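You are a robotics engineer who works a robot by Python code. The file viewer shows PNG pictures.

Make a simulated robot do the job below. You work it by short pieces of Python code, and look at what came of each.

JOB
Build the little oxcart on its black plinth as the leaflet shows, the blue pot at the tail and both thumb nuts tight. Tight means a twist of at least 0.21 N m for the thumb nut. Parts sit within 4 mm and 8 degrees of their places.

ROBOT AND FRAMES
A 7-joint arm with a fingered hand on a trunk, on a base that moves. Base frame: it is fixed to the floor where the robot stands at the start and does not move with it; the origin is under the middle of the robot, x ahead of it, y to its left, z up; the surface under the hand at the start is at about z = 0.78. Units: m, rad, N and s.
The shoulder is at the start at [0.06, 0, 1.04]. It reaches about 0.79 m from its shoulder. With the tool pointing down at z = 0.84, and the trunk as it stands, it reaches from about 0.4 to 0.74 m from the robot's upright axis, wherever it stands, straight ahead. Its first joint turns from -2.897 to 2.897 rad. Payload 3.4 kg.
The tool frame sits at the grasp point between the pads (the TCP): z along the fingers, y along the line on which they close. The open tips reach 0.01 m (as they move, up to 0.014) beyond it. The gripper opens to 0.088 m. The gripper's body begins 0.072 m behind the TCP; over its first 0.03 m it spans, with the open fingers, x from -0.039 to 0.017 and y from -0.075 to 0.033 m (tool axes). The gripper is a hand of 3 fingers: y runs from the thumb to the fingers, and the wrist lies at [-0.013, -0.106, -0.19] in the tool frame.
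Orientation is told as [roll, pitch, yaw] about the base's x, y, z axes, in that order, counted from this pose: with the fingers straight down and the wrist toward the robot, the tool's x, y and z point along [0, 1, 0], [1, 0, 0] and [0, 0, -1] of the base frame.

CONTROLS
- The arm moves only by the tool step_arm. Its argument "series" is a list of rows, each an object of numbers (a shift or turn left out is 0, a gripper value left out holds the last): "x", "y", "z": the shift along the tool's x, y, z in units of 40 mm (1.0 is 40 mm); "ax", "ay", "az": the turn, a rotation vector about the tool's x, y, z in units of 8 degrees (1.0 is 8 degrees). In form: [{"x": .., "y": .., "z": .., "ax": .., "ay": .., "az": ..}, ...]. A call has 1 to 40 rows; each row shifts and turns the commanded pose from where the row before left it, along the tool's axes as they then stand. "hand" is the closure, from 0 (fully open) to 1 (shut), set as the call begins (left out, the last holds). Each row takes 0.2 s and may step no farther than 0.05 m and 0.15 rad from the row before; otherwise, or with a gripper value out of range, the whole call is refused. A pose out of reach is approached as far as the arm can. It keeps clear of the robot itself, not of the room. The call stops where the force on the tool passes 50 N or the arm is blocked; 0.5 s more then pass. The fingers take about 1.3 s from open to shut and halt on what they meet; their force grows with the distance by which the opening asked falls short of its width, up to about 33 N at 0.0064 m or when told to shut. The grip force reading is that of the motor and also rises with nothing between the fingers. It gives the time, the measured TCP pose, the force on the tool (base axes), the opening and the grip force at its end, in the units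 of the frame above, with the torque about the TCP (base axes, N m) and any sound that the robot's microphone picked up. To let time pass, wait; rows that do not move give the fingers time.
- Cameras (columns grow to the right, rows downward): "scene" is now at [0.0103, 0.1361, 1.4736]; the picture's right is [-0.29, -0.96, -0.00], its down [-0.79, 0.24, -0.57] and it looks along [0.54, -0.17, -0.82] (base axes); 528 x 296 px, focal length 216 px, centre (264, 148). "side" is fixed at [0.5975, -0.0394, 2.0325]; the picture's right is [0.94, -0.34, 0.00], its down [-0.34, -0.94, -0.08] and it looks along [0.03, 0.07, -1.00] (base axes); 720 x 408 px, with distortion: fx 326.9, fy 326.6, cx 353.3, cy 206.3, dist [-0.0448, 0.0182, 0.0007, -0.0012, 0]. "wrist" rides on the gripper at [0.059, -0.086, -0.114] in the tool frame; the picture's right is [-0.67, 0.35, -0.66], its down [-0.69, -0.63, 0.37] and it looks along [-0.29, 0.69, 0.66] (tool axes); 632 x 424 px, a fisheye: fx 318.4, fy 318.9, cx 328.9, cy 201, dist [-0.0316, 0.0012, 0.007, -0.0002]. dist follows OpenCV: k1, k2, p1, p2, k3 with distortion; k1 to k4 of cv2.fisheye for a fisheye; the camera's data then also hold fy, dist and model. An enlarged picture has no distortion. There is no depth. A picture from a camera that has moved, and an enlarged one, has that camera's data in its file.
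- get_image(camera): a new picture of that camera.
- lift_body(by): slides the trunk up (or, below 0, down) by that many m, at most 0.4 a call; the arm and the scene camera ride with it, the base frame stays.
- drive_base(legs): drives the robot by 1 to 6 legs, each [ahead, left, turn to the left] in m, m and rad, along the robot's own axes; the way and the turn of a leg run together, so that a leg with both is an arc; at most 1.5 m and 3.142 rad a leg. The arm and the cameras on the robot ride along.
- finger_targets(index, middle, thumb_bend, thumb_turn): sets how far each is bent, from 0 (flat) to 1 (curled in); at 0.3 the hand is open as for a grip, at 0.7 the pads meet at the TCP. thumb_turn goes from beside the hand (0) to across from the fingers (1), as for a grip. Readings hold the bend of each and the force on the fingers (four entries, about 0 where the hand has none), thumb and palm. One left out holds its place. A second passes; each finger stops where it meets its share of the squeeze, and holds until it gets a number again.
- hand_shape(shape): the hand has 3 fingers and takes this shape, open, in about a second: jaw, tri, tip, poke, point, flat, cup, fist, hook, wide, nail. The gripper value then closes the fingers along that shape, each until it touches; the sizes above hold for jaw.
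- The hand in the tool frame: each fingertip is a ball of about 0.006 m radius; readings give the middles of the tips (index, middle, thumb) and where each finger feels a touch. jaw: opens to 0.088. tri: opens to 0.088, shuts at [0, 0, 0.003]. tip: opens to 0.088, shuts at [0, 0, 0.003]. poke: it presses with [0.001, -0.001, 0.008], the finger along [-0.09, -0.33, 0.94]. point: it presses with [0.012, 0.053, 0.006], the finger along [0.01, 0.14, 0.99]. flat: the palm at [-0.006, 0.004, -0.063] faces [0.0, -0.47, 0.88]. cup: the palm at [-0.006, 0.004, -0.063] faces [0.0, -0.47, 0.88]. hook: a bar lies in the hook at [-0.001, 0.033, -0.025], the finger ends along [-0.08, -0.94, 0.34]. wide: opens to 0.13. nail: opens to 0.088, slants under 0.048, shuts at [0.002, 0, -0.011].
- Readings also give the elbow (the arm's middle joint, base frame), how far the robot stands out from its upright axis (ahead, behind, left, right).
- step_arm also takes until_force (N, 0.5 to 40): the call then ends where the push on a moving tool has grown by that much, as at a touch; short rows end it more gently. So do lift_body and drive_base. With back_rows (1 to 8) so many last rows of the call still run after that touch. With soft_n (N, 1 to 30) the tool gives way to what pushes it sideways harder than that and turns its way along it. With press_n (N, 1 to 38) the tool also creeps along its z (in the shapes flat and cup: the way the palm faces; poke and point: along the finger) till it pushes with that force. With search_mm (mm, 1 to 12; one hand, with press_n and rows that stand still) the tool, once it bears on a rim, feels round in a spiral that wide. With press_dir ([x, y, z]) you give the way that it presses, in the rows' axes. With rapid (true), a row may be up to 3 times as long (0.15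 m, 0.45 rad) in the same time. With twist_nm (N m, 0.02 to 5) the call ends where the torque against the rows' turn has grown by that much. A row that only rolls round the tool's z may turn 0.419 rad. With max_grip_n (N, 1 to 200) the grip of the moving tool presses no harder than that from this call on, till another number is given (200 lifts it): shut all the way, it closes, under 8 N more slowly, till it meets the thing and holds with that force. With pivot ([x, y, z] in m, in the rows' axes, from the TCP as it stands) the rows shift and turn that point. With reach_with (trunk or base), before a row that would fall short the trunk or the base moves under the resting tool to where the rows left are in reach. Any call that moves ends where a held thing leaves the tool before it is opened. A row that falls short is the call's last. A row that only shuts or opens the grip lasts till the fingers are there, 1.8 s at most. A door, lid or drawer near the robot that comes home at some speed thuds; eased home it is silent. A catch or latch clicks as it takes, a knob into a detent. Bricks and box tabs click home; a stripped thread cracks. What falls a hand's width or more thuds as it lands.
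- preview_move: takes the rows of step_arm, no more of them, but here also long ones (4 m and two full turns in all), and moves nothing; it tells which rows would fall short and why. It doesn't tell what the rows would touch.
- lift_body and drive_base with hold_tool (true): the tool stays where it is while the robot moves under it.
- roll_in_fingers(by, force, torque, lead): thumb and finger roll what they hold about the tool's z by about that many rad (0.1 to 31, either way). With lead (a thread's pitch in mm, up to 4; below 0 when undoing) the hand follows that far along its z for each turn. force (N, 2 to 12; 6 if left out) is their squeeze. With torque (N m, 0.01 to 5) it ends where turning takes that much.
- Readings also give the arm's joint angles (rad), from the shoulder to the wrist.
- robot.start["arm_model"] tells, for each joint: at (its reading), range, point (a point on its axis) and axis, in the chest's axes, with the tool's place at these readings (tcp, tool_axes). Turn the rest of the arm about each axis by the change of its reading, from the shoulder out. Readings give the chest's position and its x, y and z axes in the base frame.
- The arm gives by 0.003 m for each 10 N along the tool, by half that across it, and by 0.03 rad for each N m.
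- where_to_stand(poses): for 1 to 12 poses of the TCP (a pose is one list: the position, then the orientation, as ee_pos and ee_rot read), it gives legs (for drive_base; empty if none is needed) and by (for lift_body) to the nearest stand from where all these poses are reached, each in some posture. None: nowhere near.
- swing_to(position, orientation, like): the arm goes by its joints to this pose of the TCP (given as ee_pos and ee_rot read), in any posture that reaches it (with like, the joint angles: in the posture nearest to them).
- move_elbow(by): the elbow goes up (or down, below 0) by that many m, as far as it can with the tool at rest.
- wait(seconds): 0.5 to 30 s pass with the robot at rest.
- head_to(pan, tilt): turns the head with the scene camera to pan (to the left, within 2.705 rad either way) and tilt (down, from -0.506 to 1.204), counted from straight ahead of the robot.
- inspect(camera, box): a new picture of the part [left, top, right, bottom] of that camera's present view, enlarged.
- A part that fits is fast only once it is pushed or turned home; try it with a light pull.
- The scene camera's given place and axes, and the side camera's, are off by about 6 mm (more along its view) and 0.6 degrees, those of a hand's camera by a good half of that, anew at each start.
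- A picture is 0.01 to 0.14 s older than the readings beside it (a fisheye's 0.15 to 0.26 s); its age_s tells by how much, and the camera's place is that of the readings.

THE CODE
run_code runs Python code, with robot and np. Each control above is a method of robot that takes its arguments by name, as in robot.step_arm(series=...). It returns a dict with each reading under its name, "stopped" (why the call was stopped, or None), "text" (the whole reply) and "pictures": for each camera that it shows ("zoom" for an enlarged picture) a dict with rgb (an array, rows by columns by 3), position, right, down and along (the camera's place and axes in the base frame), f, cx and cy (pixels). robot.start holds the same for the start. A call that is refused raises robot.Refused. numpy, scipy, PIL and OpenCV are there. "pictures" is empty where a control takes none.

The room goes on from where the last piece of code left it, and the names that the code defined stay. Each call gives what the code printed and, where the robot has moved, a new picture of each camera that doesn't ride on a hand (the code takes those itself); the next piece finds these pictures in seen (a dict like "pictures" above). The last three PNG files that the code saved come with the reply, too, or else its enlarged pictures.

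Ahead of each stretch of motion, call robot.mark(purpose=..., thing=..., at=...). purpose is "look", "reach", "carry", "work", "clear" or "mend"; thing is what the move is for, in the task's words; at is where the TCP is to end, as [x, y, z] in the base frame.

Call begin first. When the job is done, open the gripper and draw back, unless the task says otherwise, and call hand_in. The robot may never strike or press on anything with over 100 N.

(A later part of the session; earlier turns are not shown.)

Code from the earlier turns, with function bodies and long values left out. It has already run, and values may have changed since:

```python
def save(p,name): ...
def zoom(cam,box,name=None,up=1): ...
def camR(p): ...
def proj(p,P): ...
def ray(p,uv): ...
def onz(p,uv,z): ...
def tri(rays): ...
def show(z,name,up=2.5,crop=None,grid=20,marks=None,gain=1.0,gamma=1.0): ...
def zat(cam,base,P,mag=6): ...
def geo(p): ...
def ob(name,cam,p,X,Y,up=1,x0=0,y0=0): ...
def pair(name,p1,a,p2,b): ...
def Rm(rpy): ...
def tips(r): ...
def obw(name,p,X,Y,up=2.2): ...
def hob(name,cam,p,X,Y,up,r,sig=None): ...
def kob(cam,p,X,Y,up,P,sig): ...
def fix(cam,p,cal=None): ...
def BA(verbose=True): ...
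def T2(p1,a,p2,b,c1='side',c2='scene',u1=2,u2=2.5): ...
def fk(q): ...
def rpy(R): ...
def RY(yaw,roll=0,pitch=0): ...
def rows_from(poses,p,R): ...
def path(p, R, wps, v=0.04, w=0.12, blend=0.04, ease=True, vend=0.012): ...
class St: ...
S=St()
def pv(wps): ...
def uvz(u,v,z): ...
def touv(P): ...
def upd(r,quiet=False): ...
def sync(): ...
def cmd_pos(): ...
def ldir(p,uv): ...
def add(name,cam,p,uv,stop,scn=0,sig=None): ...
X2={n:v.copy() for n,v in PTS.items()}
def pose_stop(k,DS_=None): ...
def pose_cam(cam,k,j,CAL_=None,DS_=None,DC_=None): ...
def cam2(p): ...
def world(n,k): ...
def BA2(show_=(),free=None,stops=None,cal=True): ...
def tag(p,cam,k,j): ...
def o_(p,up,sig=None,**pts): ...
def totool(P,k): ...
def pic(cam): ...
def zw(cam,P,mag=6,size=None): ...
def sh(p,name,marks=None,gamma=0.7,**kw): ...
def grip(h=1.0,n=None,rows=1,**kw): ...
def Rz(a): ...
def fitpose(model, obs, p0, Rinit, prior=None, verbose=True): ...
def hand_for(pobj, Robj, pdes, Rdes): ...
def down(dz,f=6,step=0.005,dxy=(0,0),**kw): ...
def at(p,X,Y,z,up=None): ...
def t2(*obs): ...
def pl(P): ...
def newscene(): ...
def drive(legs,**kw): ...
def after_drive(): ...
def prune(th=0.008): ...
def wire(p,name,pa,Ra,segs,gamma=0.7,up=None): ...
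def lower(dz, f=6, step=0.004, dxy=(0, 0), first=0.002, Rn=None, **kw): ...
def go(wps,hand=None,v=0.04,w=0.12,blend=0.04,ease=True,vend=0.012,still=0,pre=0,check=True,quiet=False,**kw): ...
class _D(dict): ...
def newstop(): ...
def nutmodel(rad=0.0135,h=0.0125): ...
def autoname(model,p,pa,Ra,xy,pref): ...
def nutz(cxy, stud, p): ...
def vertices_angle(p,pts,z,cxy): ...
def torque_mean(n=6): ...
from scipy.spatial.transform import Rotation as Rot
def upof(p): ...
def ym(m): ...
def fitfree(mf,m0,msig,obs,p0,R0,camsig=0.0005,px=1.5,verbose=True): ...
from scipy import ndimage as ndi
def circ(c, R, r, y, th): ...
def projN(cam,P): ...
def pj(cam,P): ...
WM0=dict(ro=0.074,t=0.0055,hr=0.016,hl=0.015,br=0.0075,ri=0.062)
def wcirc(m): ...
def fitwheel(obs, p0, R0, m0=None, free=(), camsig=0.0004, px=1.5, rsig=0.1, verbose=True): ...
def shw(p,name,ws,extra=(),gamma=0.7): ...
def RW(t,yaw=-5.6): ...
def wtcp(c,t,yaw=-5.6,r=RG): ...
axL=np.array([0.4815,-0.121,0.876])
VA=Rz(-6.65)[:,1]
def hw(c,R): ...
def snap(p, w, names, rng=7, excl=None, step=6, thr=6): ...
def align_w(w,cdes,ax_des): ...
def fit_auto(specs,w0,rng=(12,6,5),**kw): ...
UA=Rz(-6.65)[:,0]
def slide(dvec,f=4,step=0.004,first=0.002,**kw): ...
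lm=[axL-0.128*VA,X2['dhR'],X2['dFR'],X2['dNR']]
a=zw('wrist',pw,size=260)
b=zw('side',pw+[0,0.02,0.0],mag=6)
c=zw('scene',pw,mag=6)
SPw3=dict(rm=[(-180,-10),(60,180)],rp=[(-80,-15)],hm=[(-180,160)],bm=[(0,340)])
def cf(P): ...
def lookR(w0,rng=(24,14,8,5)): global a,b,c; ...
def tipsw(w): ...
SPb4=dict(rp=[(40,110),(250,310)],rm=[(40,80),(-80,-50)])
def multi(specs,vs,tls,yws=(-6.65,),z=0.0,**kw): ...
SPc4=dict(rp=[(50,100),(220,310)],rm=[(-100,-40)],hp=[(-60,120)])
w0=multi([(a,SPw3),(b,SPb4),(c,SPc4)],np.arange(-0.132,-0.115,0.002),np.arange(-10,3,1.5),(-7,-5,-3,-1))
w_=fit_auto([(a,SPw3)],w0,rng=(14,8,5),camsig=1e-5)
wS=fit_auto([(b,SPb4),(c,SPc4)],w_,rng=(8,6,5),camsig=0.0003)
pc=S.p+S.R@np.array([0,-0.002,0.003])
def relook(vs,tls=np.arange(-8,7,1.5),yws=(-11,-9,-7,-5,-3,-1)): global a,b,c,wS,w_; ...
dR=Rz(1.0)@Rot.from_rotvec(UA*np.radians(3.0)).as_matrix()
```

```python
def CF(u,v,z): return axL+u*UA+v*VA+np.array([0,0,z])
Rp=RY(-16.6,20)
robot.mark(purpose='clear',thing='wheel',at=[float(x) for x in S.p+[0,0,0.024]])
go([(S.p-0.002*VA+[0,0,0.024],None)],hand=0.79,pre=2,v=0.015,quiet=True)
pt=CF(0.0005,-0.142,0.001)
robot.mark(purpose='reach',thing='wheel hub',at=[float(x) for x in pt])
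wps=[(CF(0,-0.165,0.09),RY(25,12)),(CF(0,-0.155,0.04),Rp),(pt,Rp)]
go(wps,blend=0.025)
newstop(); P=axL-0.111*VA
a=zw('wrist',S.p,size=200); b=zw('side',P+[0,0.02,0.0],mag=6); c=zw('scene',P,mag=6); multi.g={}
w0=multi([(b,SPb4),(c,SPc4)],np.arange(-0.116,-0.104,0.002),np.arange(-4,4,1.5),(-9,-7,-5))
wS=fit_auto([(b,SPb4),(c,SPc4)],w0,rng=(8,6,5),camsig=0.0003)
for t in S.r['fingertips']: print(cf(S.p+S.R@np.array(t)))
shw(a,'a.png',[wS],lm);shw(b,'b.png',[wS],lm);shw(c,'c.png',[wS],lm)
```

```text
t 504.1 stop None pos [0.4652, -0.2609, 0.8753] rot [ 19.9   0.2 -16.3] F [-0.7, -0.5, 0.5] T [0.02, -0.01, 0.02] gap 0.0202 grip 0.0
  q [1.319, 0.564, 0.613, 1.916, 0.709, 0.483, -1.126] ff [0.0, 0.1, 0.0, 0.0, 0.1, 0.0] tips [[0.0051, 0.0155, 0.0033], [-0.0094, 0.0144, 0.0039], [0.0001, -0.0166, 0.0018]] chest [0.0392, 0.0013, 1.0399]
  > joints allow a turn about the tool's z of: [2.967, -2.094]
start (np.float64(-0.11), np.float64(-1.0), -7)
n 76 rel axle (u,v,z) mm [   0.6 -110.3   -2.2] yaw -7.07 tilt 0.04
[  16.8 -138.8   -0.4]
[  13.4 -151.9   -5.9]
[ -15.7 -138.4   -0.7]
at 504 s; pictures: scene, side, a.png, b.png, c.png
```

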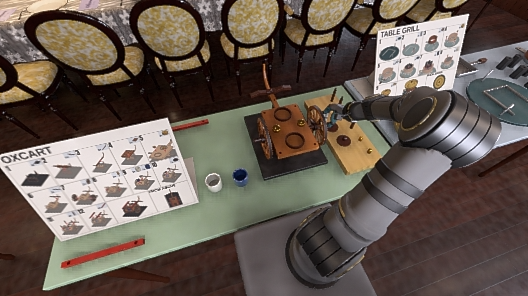

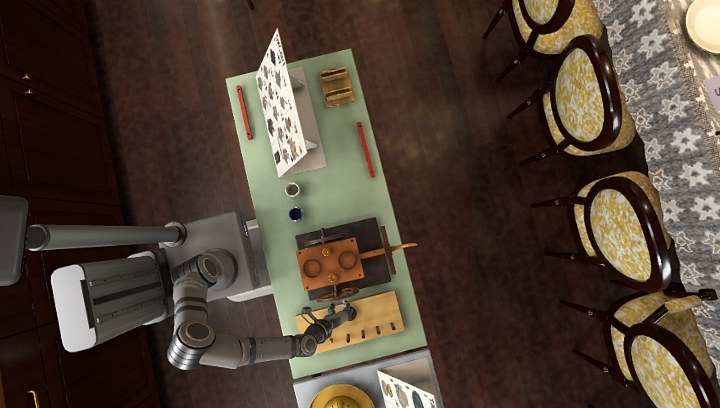

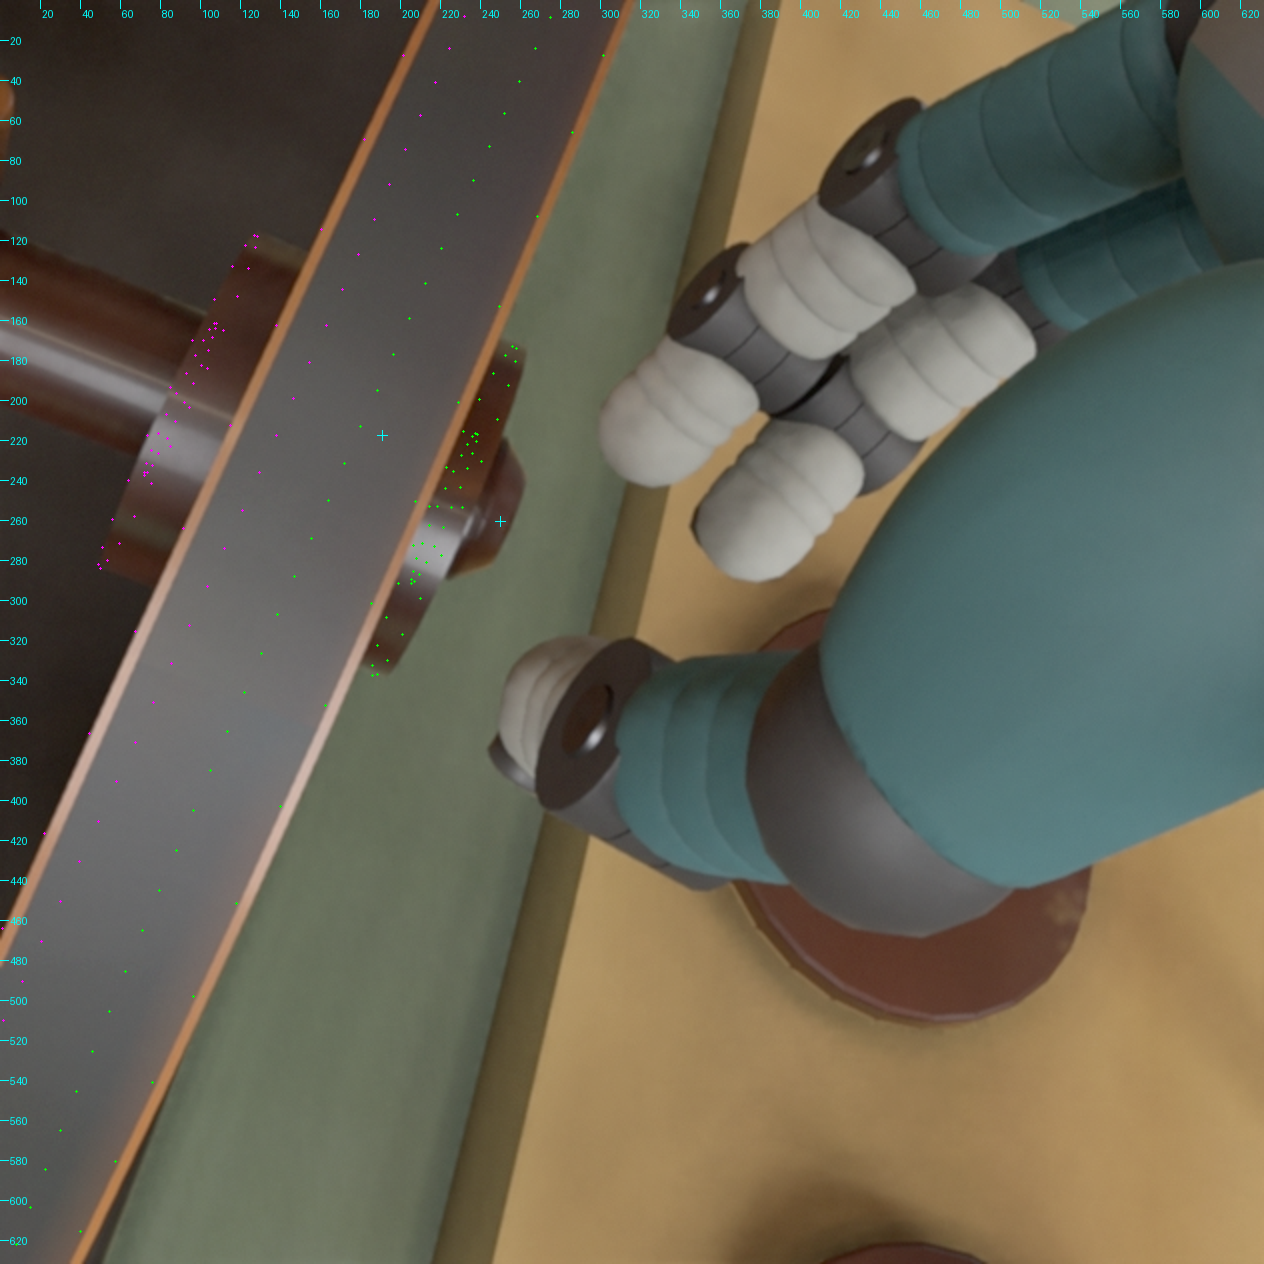

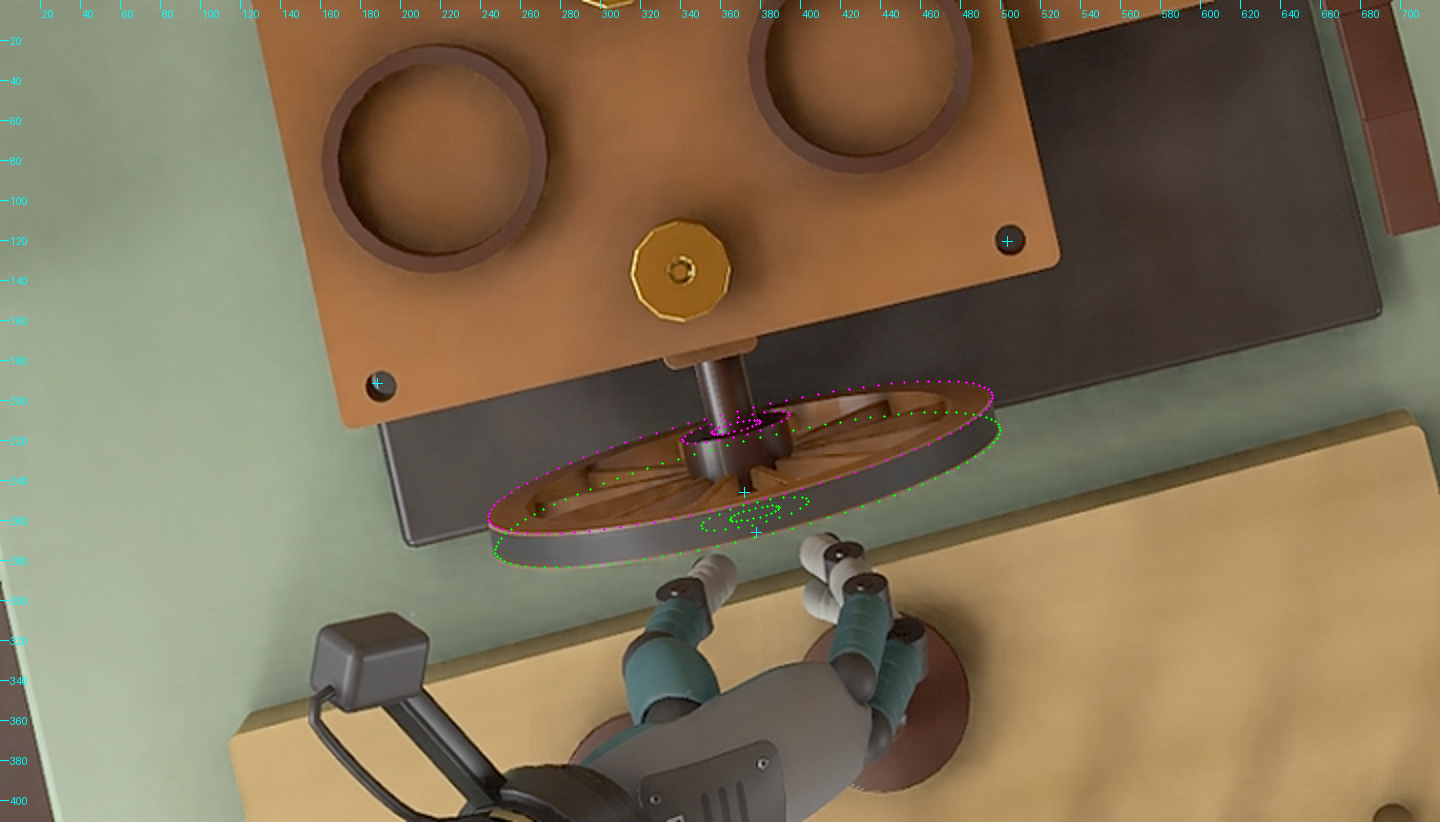

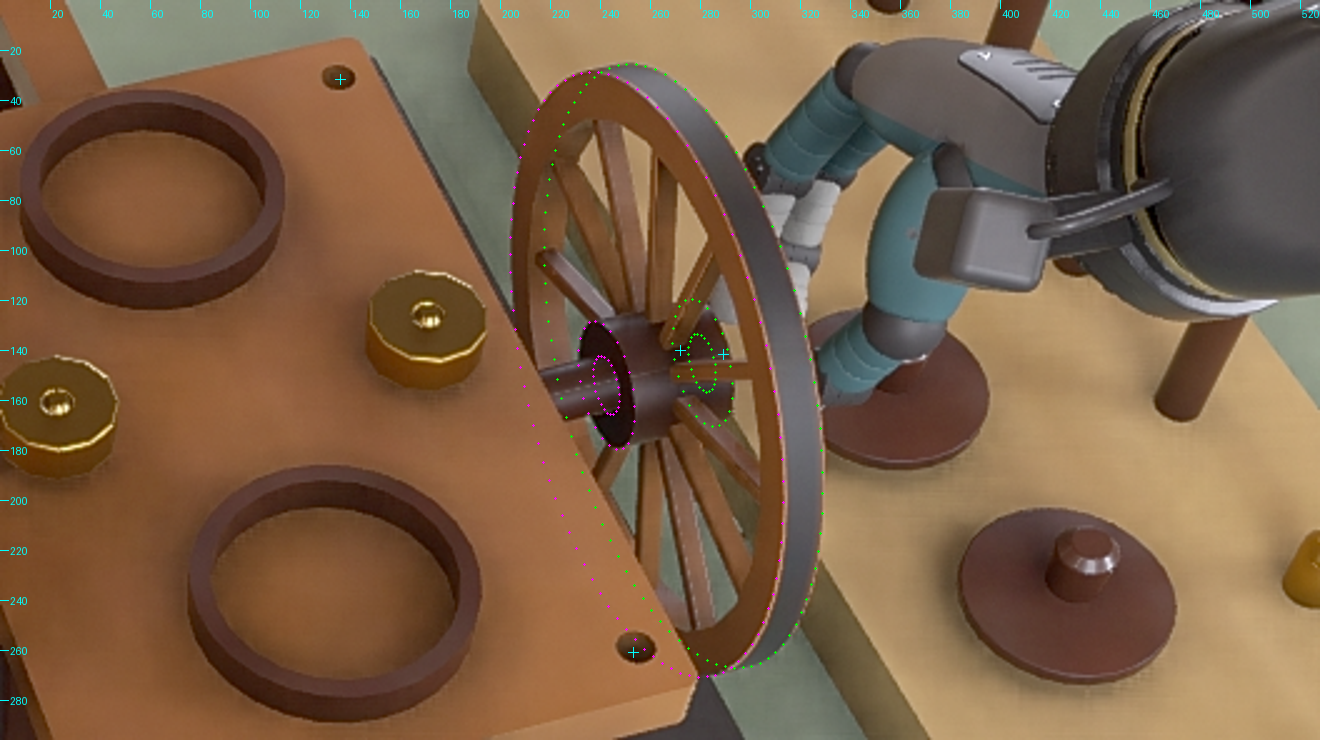

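```python
robot.mark(purpose='work',thing='wheel hub',at=[float(x) for x in S.p+0.031*VA])
slide(0.0312*VA+0.0003*UA,f=3.5,hand=0.835)
newstop(); P=axL-0.09*VA
a=zw('wrist',S.p,size=200); b=zw('side',P+[0,0.0,0.0],mag=6); c=zw('scene',P,mag=6); multi.g={}
SPb5=dict(rp=[(-100,100)],rm=[(-70,70)]); SPc5=dict(rp=[(-80,60)],rm=[(-100,-40)])
w0=multi([(b,SPb5),(c,SPc5)],np.arange(-0.110,-0.085,0.002),np.arange(-4,4,1.5),(-9,-7,-5),z=-0.002)
wS=fit_auto([(b,SPb5),(c,SPc5)],w0,rng=(8,6,5),camsig=0.0003)
shw(a,'a.png',[wS],lm);shw(b,'b.png',[wS],lm);shw(c,'c.png',[wS],lm)
```

```text
t 506.5 stop None pos [0.4685, -0.2317, 0.8775] rot [ 19.8   0.2 -16.3] F [-0.8, -0.7, -0.3] T [0.0, -0.02, 0.03] gap 0.0125 grip 0.1
  q [1.36, 0.524, 0.705, 2.011, 0.726, 0.41, -1.114] ff [0.0, 0.1, 0.0, 0.0, 0.6, 0.0] tips [[0.005, 0.0134, 0.004], [-0.0089, 0.0132, 0.0038], [0.0005, -0.0147, 0.0027]] chest [0.0393, 0.0012, 1.0398]
  > touch: [-, -, [0.0052, -0.0161, 0.0047]]
  > joints allow a turn about the tool's z of: [0.524, -2.618]
cmd [ 0.4685 -0.2315  0.8762] [-156.725   -22.056    78.3459]
slid 0.0307 of 0.0312
start (np.float64(-0.08799999999999998), np.float64(2.0), -7)
n 91 rel axle (u,v,z) mm [  0.3 -89.5  -2.1] yaw -6.84 tilt 0.48
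at 507 s; pictures: scene, side, a.png, b.png, c.png
```

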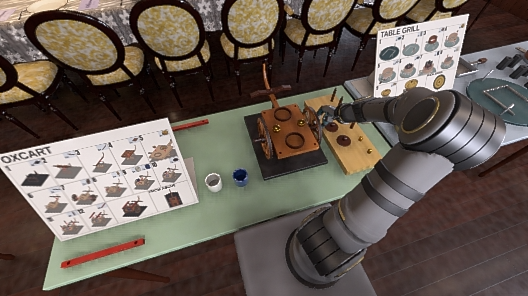

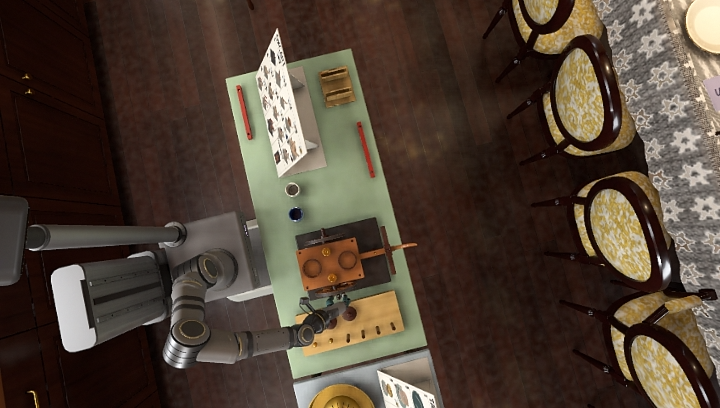

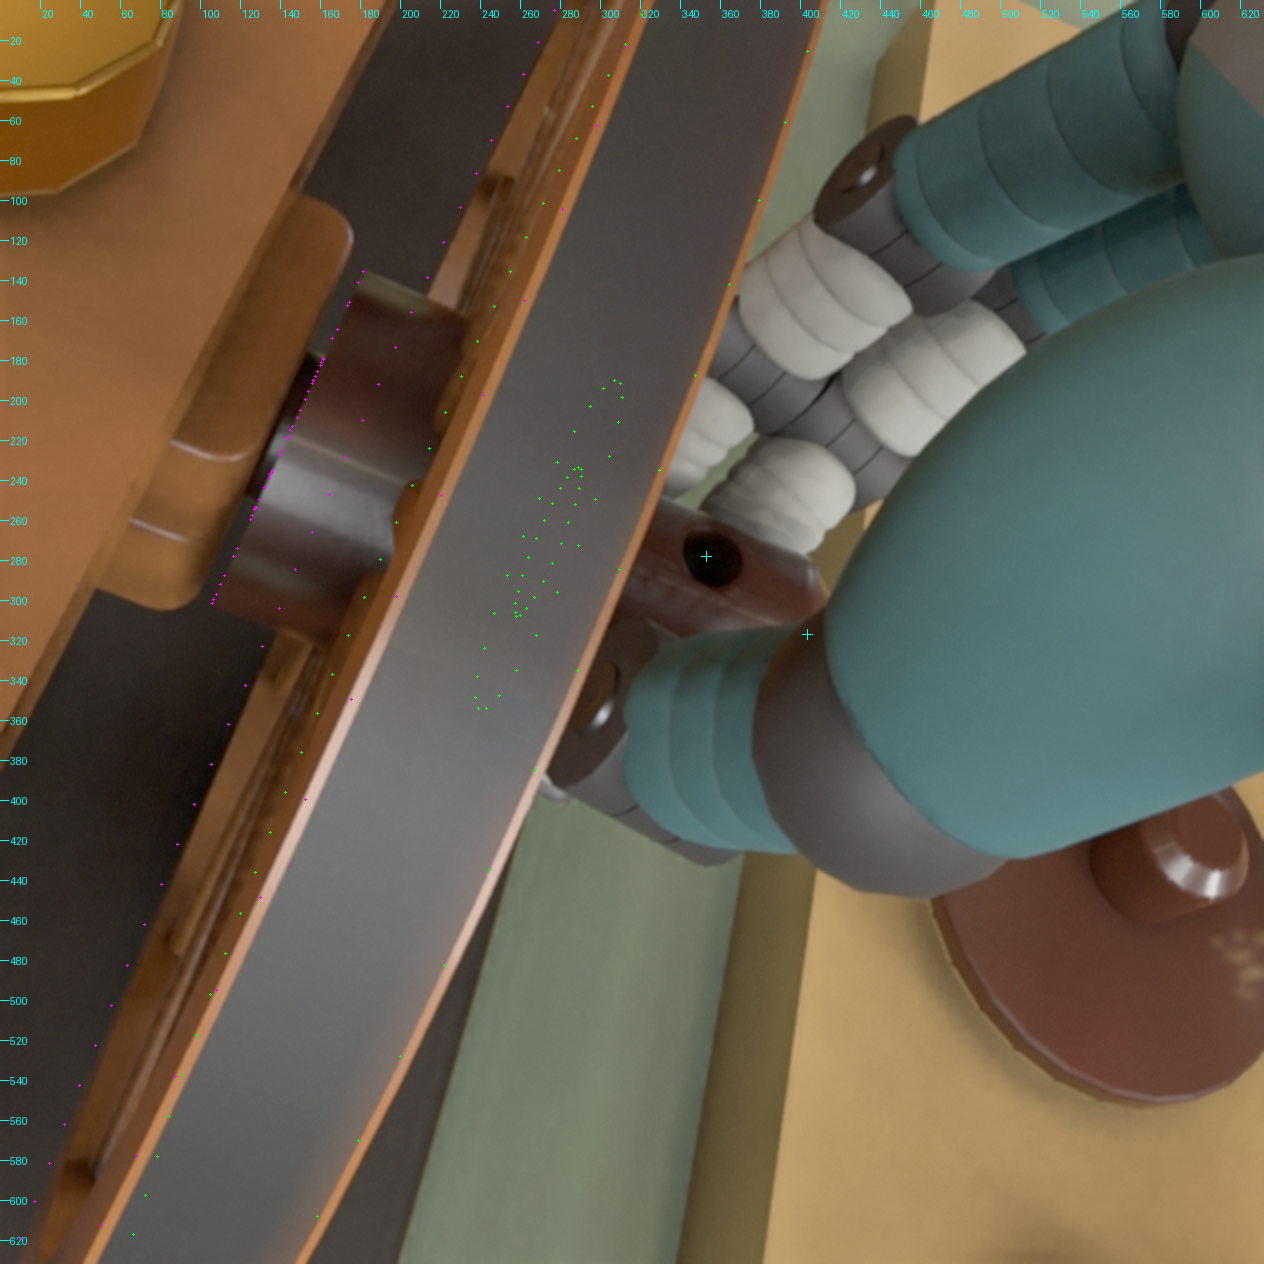

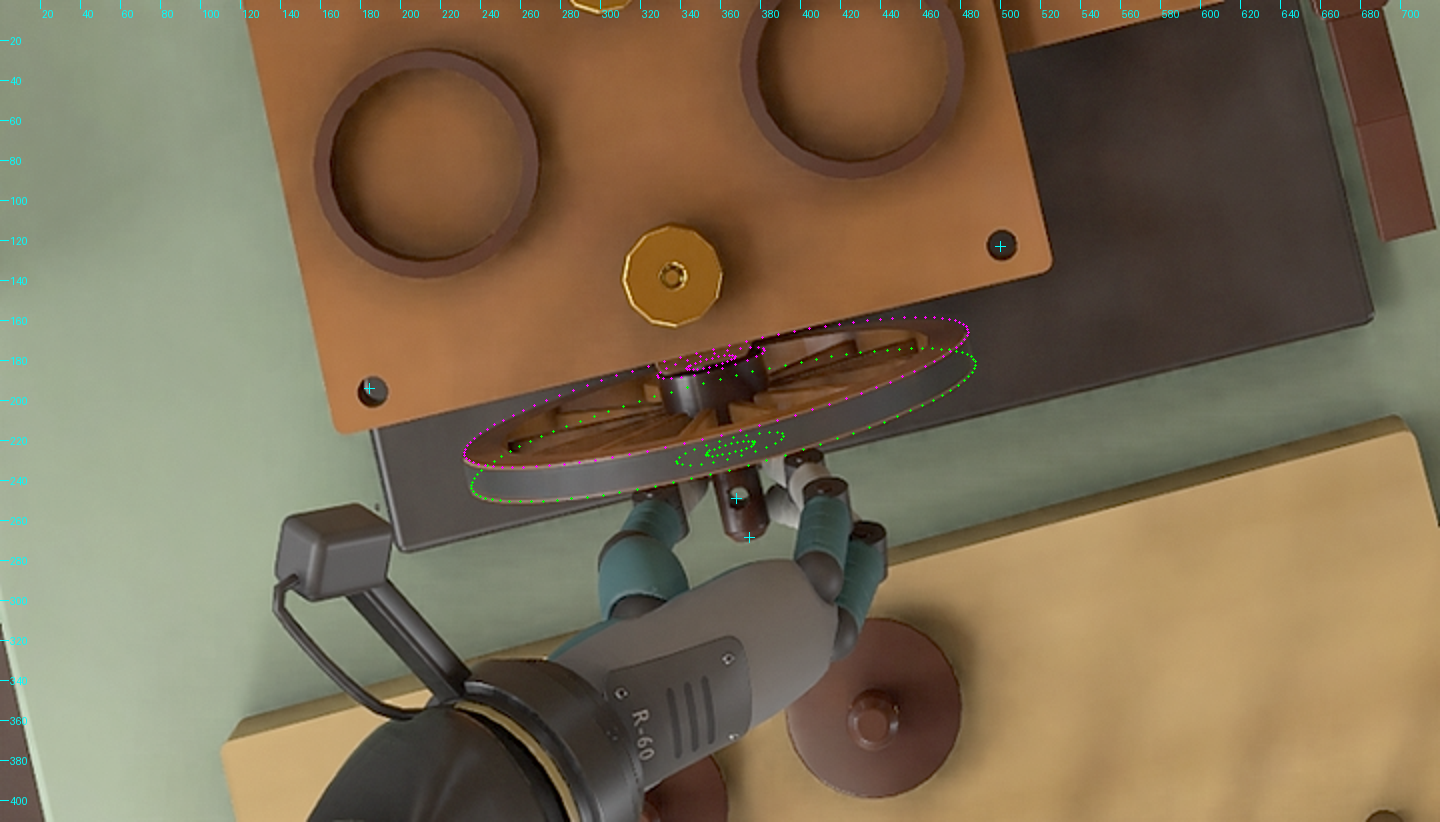

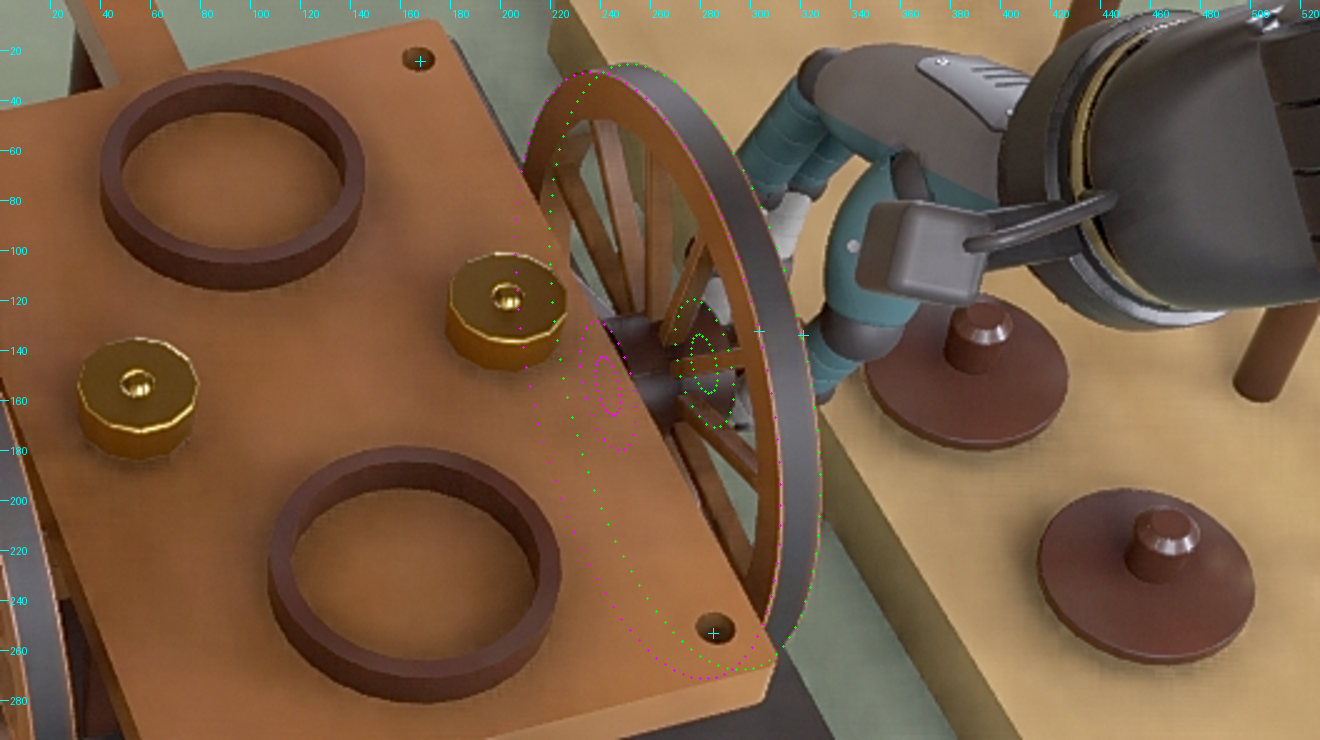

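```python
robot.mark(purpose='clear',thing='wheel hub',at=[float(x) for x in CF(0,-0.14,0.015)])
go([(CF(0,-0.14,0.015),None)],v=0.025,quiet=True,hand=0.78)
XN=-0.002 # where a round part nests between the two fingers
def pinpose(P,zball,yaw,roll):
    R=RY(yaw,roll); return np.array([P[0],P[1],zball])-R@np.array([XN,-0.0005,0.0025]),R
pg,Rg=pinpose(X2['pinF'],0.8188,-30,12)
robot.mark(purpose='reach',thing='linchpin',at=[float(x) for x in pg])
go([(np.array([0.415,-0.32,0.905]),RY(-24,15)),(pg+[0,0.005,0.05],Rg),(pg+[0,0,0.022],Rg)],hand=0.68)
newstop()
a=zw('wrist',X2['pinF'],size=160); sh(a,'a.png',marks=[X2['pinF'],X2['pinF']-[0,0,0.02]])
b=zw('side',X2['pinF'],mag=6); sh(b,'b.png',marks=[X2['pinF']])
```

```text
t 509.7 stop None pos [0.3856, -0.3873, 0.8434] rot [ 12.   -0.2 -30. ] F [0.2, -0.5, -0.6] T [-0.02, 0.0, 0.02] gap 0.0271 grip 0.1
  q [1.48, 0.672, 0.515, 1.806, 0.641, 0.393, -1.185] ff [0.1, 0.0, 0.1, 0.1, 0.1, 0.0] tips [[0.0047, 0.0205, 0.0049], [-0.0095, 0.0202, 0.0037], [0.0008, -0.0188, 0.0019]] chest [0.0391, 0.0012, 1.0398]
  > joints allow a turn about the tool's z of: [2.793, -1.745]
at 510 s; pictures: scene, side, a.png, b.png
```

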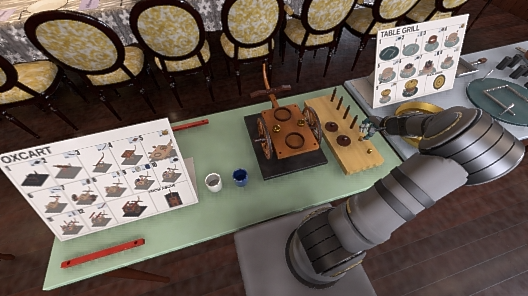

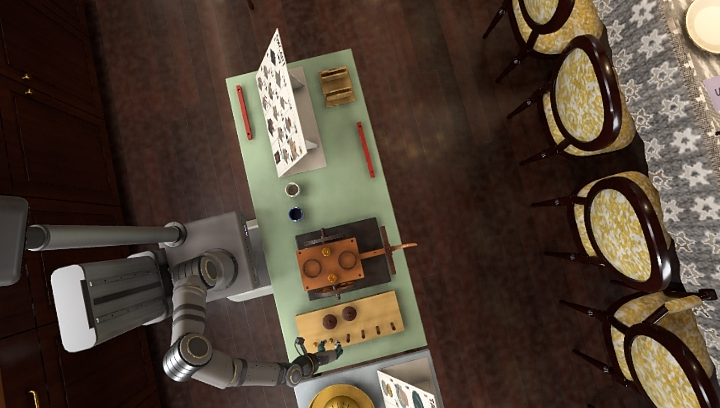

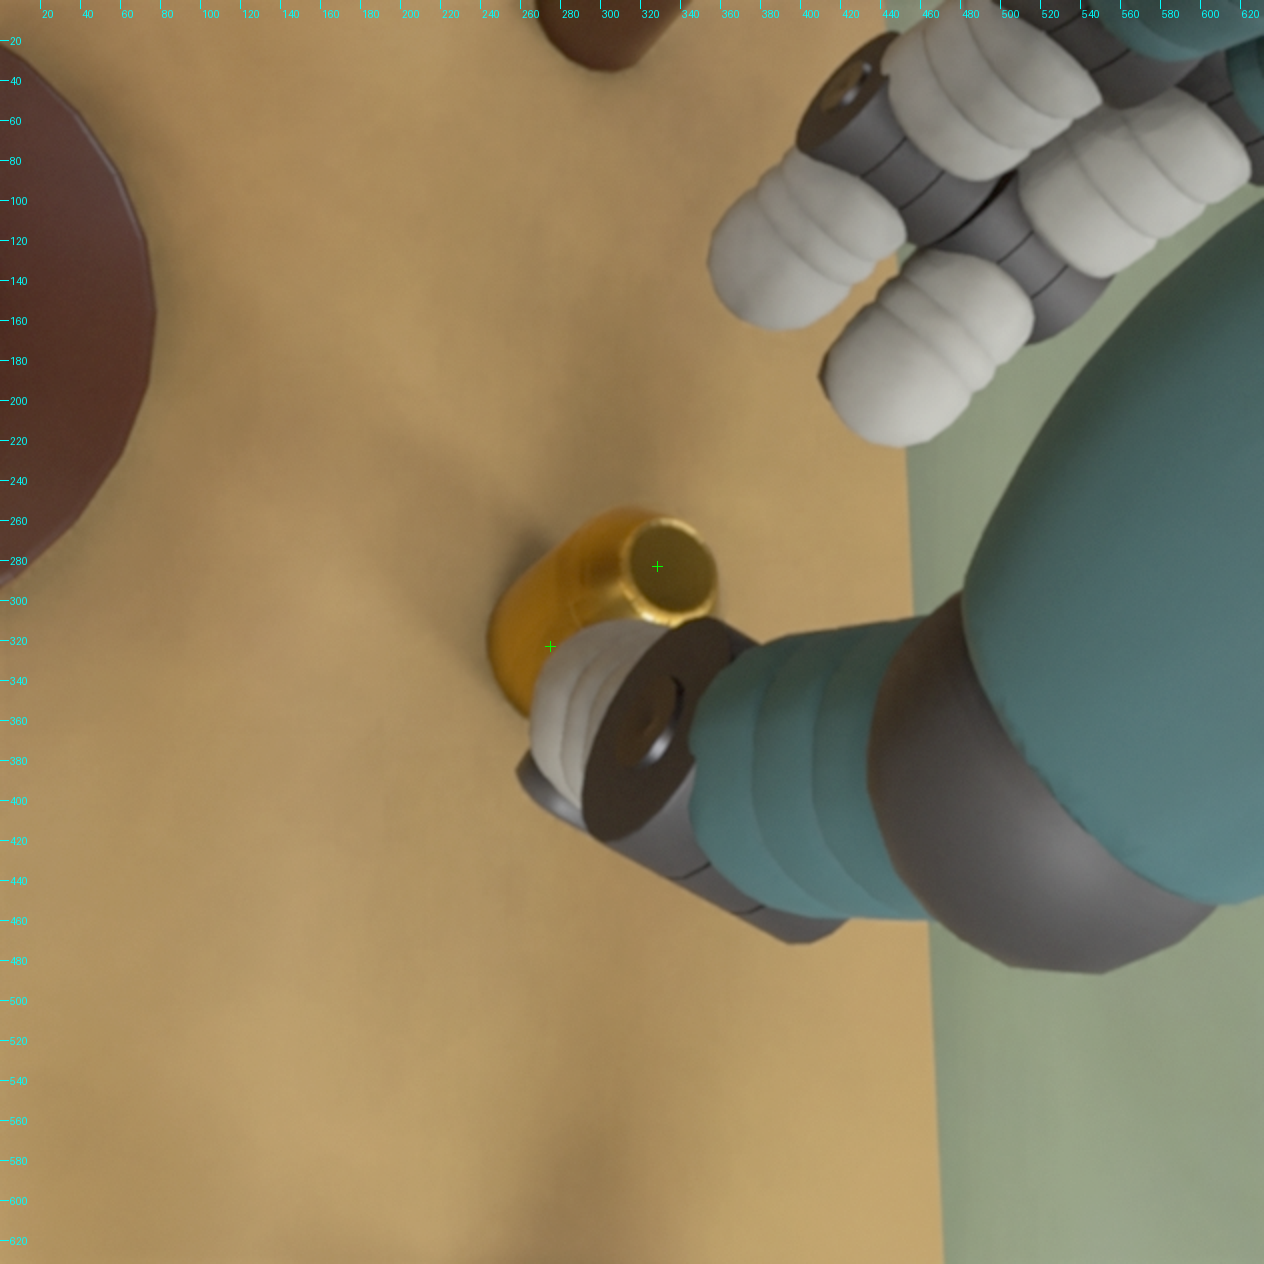

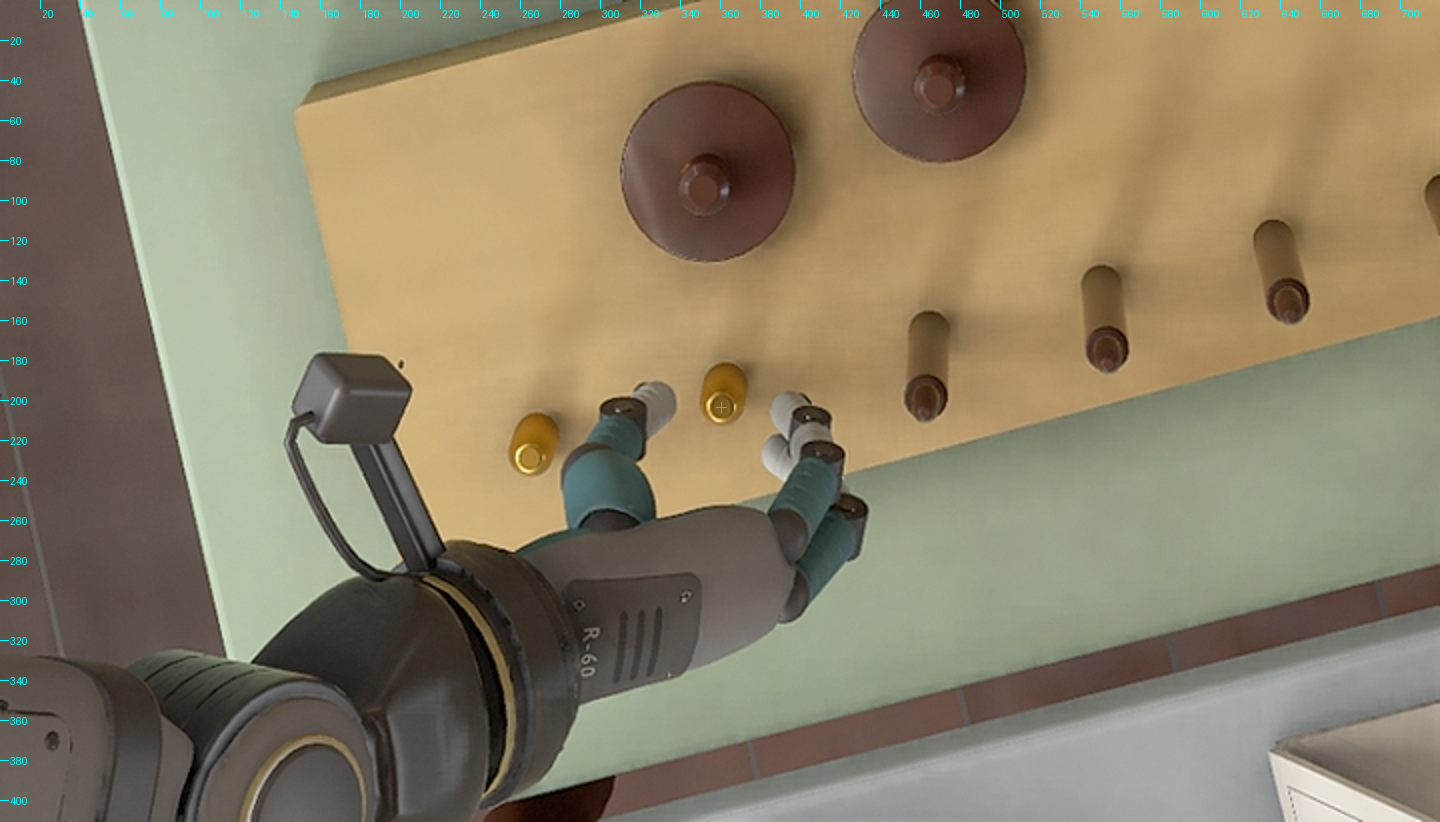

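```python
Pm=at(a,669,569,0.8278); print(Pm-X2['pinF'])
pg,Rg=pinpose(Pm,0.8188,-30,12)
go([(pg,Rg)],v=0.015,quiet=True)
grip(1.0,9,rows=3)
hR=X2['dhR']+[0.0003,0,0]
ph,Rh=pinpose(hR,0.927,-16,12)
robot.mark(purpose='carry',thing='linchpin',at=[float(x) for x in ph-[0,0,0.034]])
go([(pg+[0,0,0.035],Rg),(pg+[0.008,0.02,0.10],Rg),(ph+[-0.004,-0.025,0.008],Rh),(ph,Rh)],v=0.03,blend=0.03,still=1)
newstop()
a=zw('wrist',hR+[0,0,0.02],size=160); sh(a,'a.png',marks=[hR])
b=zw('side',hR,mag=6); sh(b,'b.png',marks=[hR])
c=zw('scene',hR+[0,0,0.01],mag=6); sh(c,'c.png',marks=[hR])
```

```text
[-0.0001 -0.001   0.    ]
t 512.4 stop None pos [0.3858, -0.3884, 0.8201] rot [ 12.   -0.2 -30.1] F [-0.3, 0.0, -0.3] T [-0.01, -0.01, 0.03] gap 0.0078 grip 6.2
  q [1.487, 0.742, 0.527, 1.791, 0.642, 0.347, -1.227] ff [3.9, 3.6, 0.0, 0.0, 5.5, 0.0] tips [[0.0048, 0.0065, 0.0029], [-0.0084, 0.0079, 0.0032], [0.0005, -0.0122, 0.0019]] chest [0.0391, 0.0011, 1.0398]
  > mean force: [0.0, -0.08, 0.2]
  > touch: [[0.002, 0.0043, 0.0034], [-0.0058, 0.0048, 0.0032], [-0.0021, -0.0085, 0.0024]]
  > joints allow a turn about the tool's z of: [2.793, -1.745]
t 514.9 stop None pos [0.4696, -0.2328, 0.9307] rot [ 11.9  -0.1 -15.9] F [0.4, -0.7, 0.6] T [0.0, -0.02, -0.02] gap 0.0078 grip 6.3
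  q [1.258, 0.284, 0.635, 2.026, 0.668, 0.468, -0.974] ff [3.6, 3.4, 0.0, 0.0, 5.4, 0.1] tips [[0.0048, 0.0065, 0.0029], [-0.0084, 0.0079, 0.0032], [0.0005, -0.0122, 0.0019]] chest [0.0393, 0.0014, 1.0398]
  > touch: [[0.0019, 0.0033, 0.0023], [-0.0068, 0.0048, 0.004], [-0.001, -0.0085, 0.0021]]
  > joints allow a turn about the tool's z of: [0.349, -2.443]
at 515 s; pictures: scene, side, a.png, b.png, c.png
```

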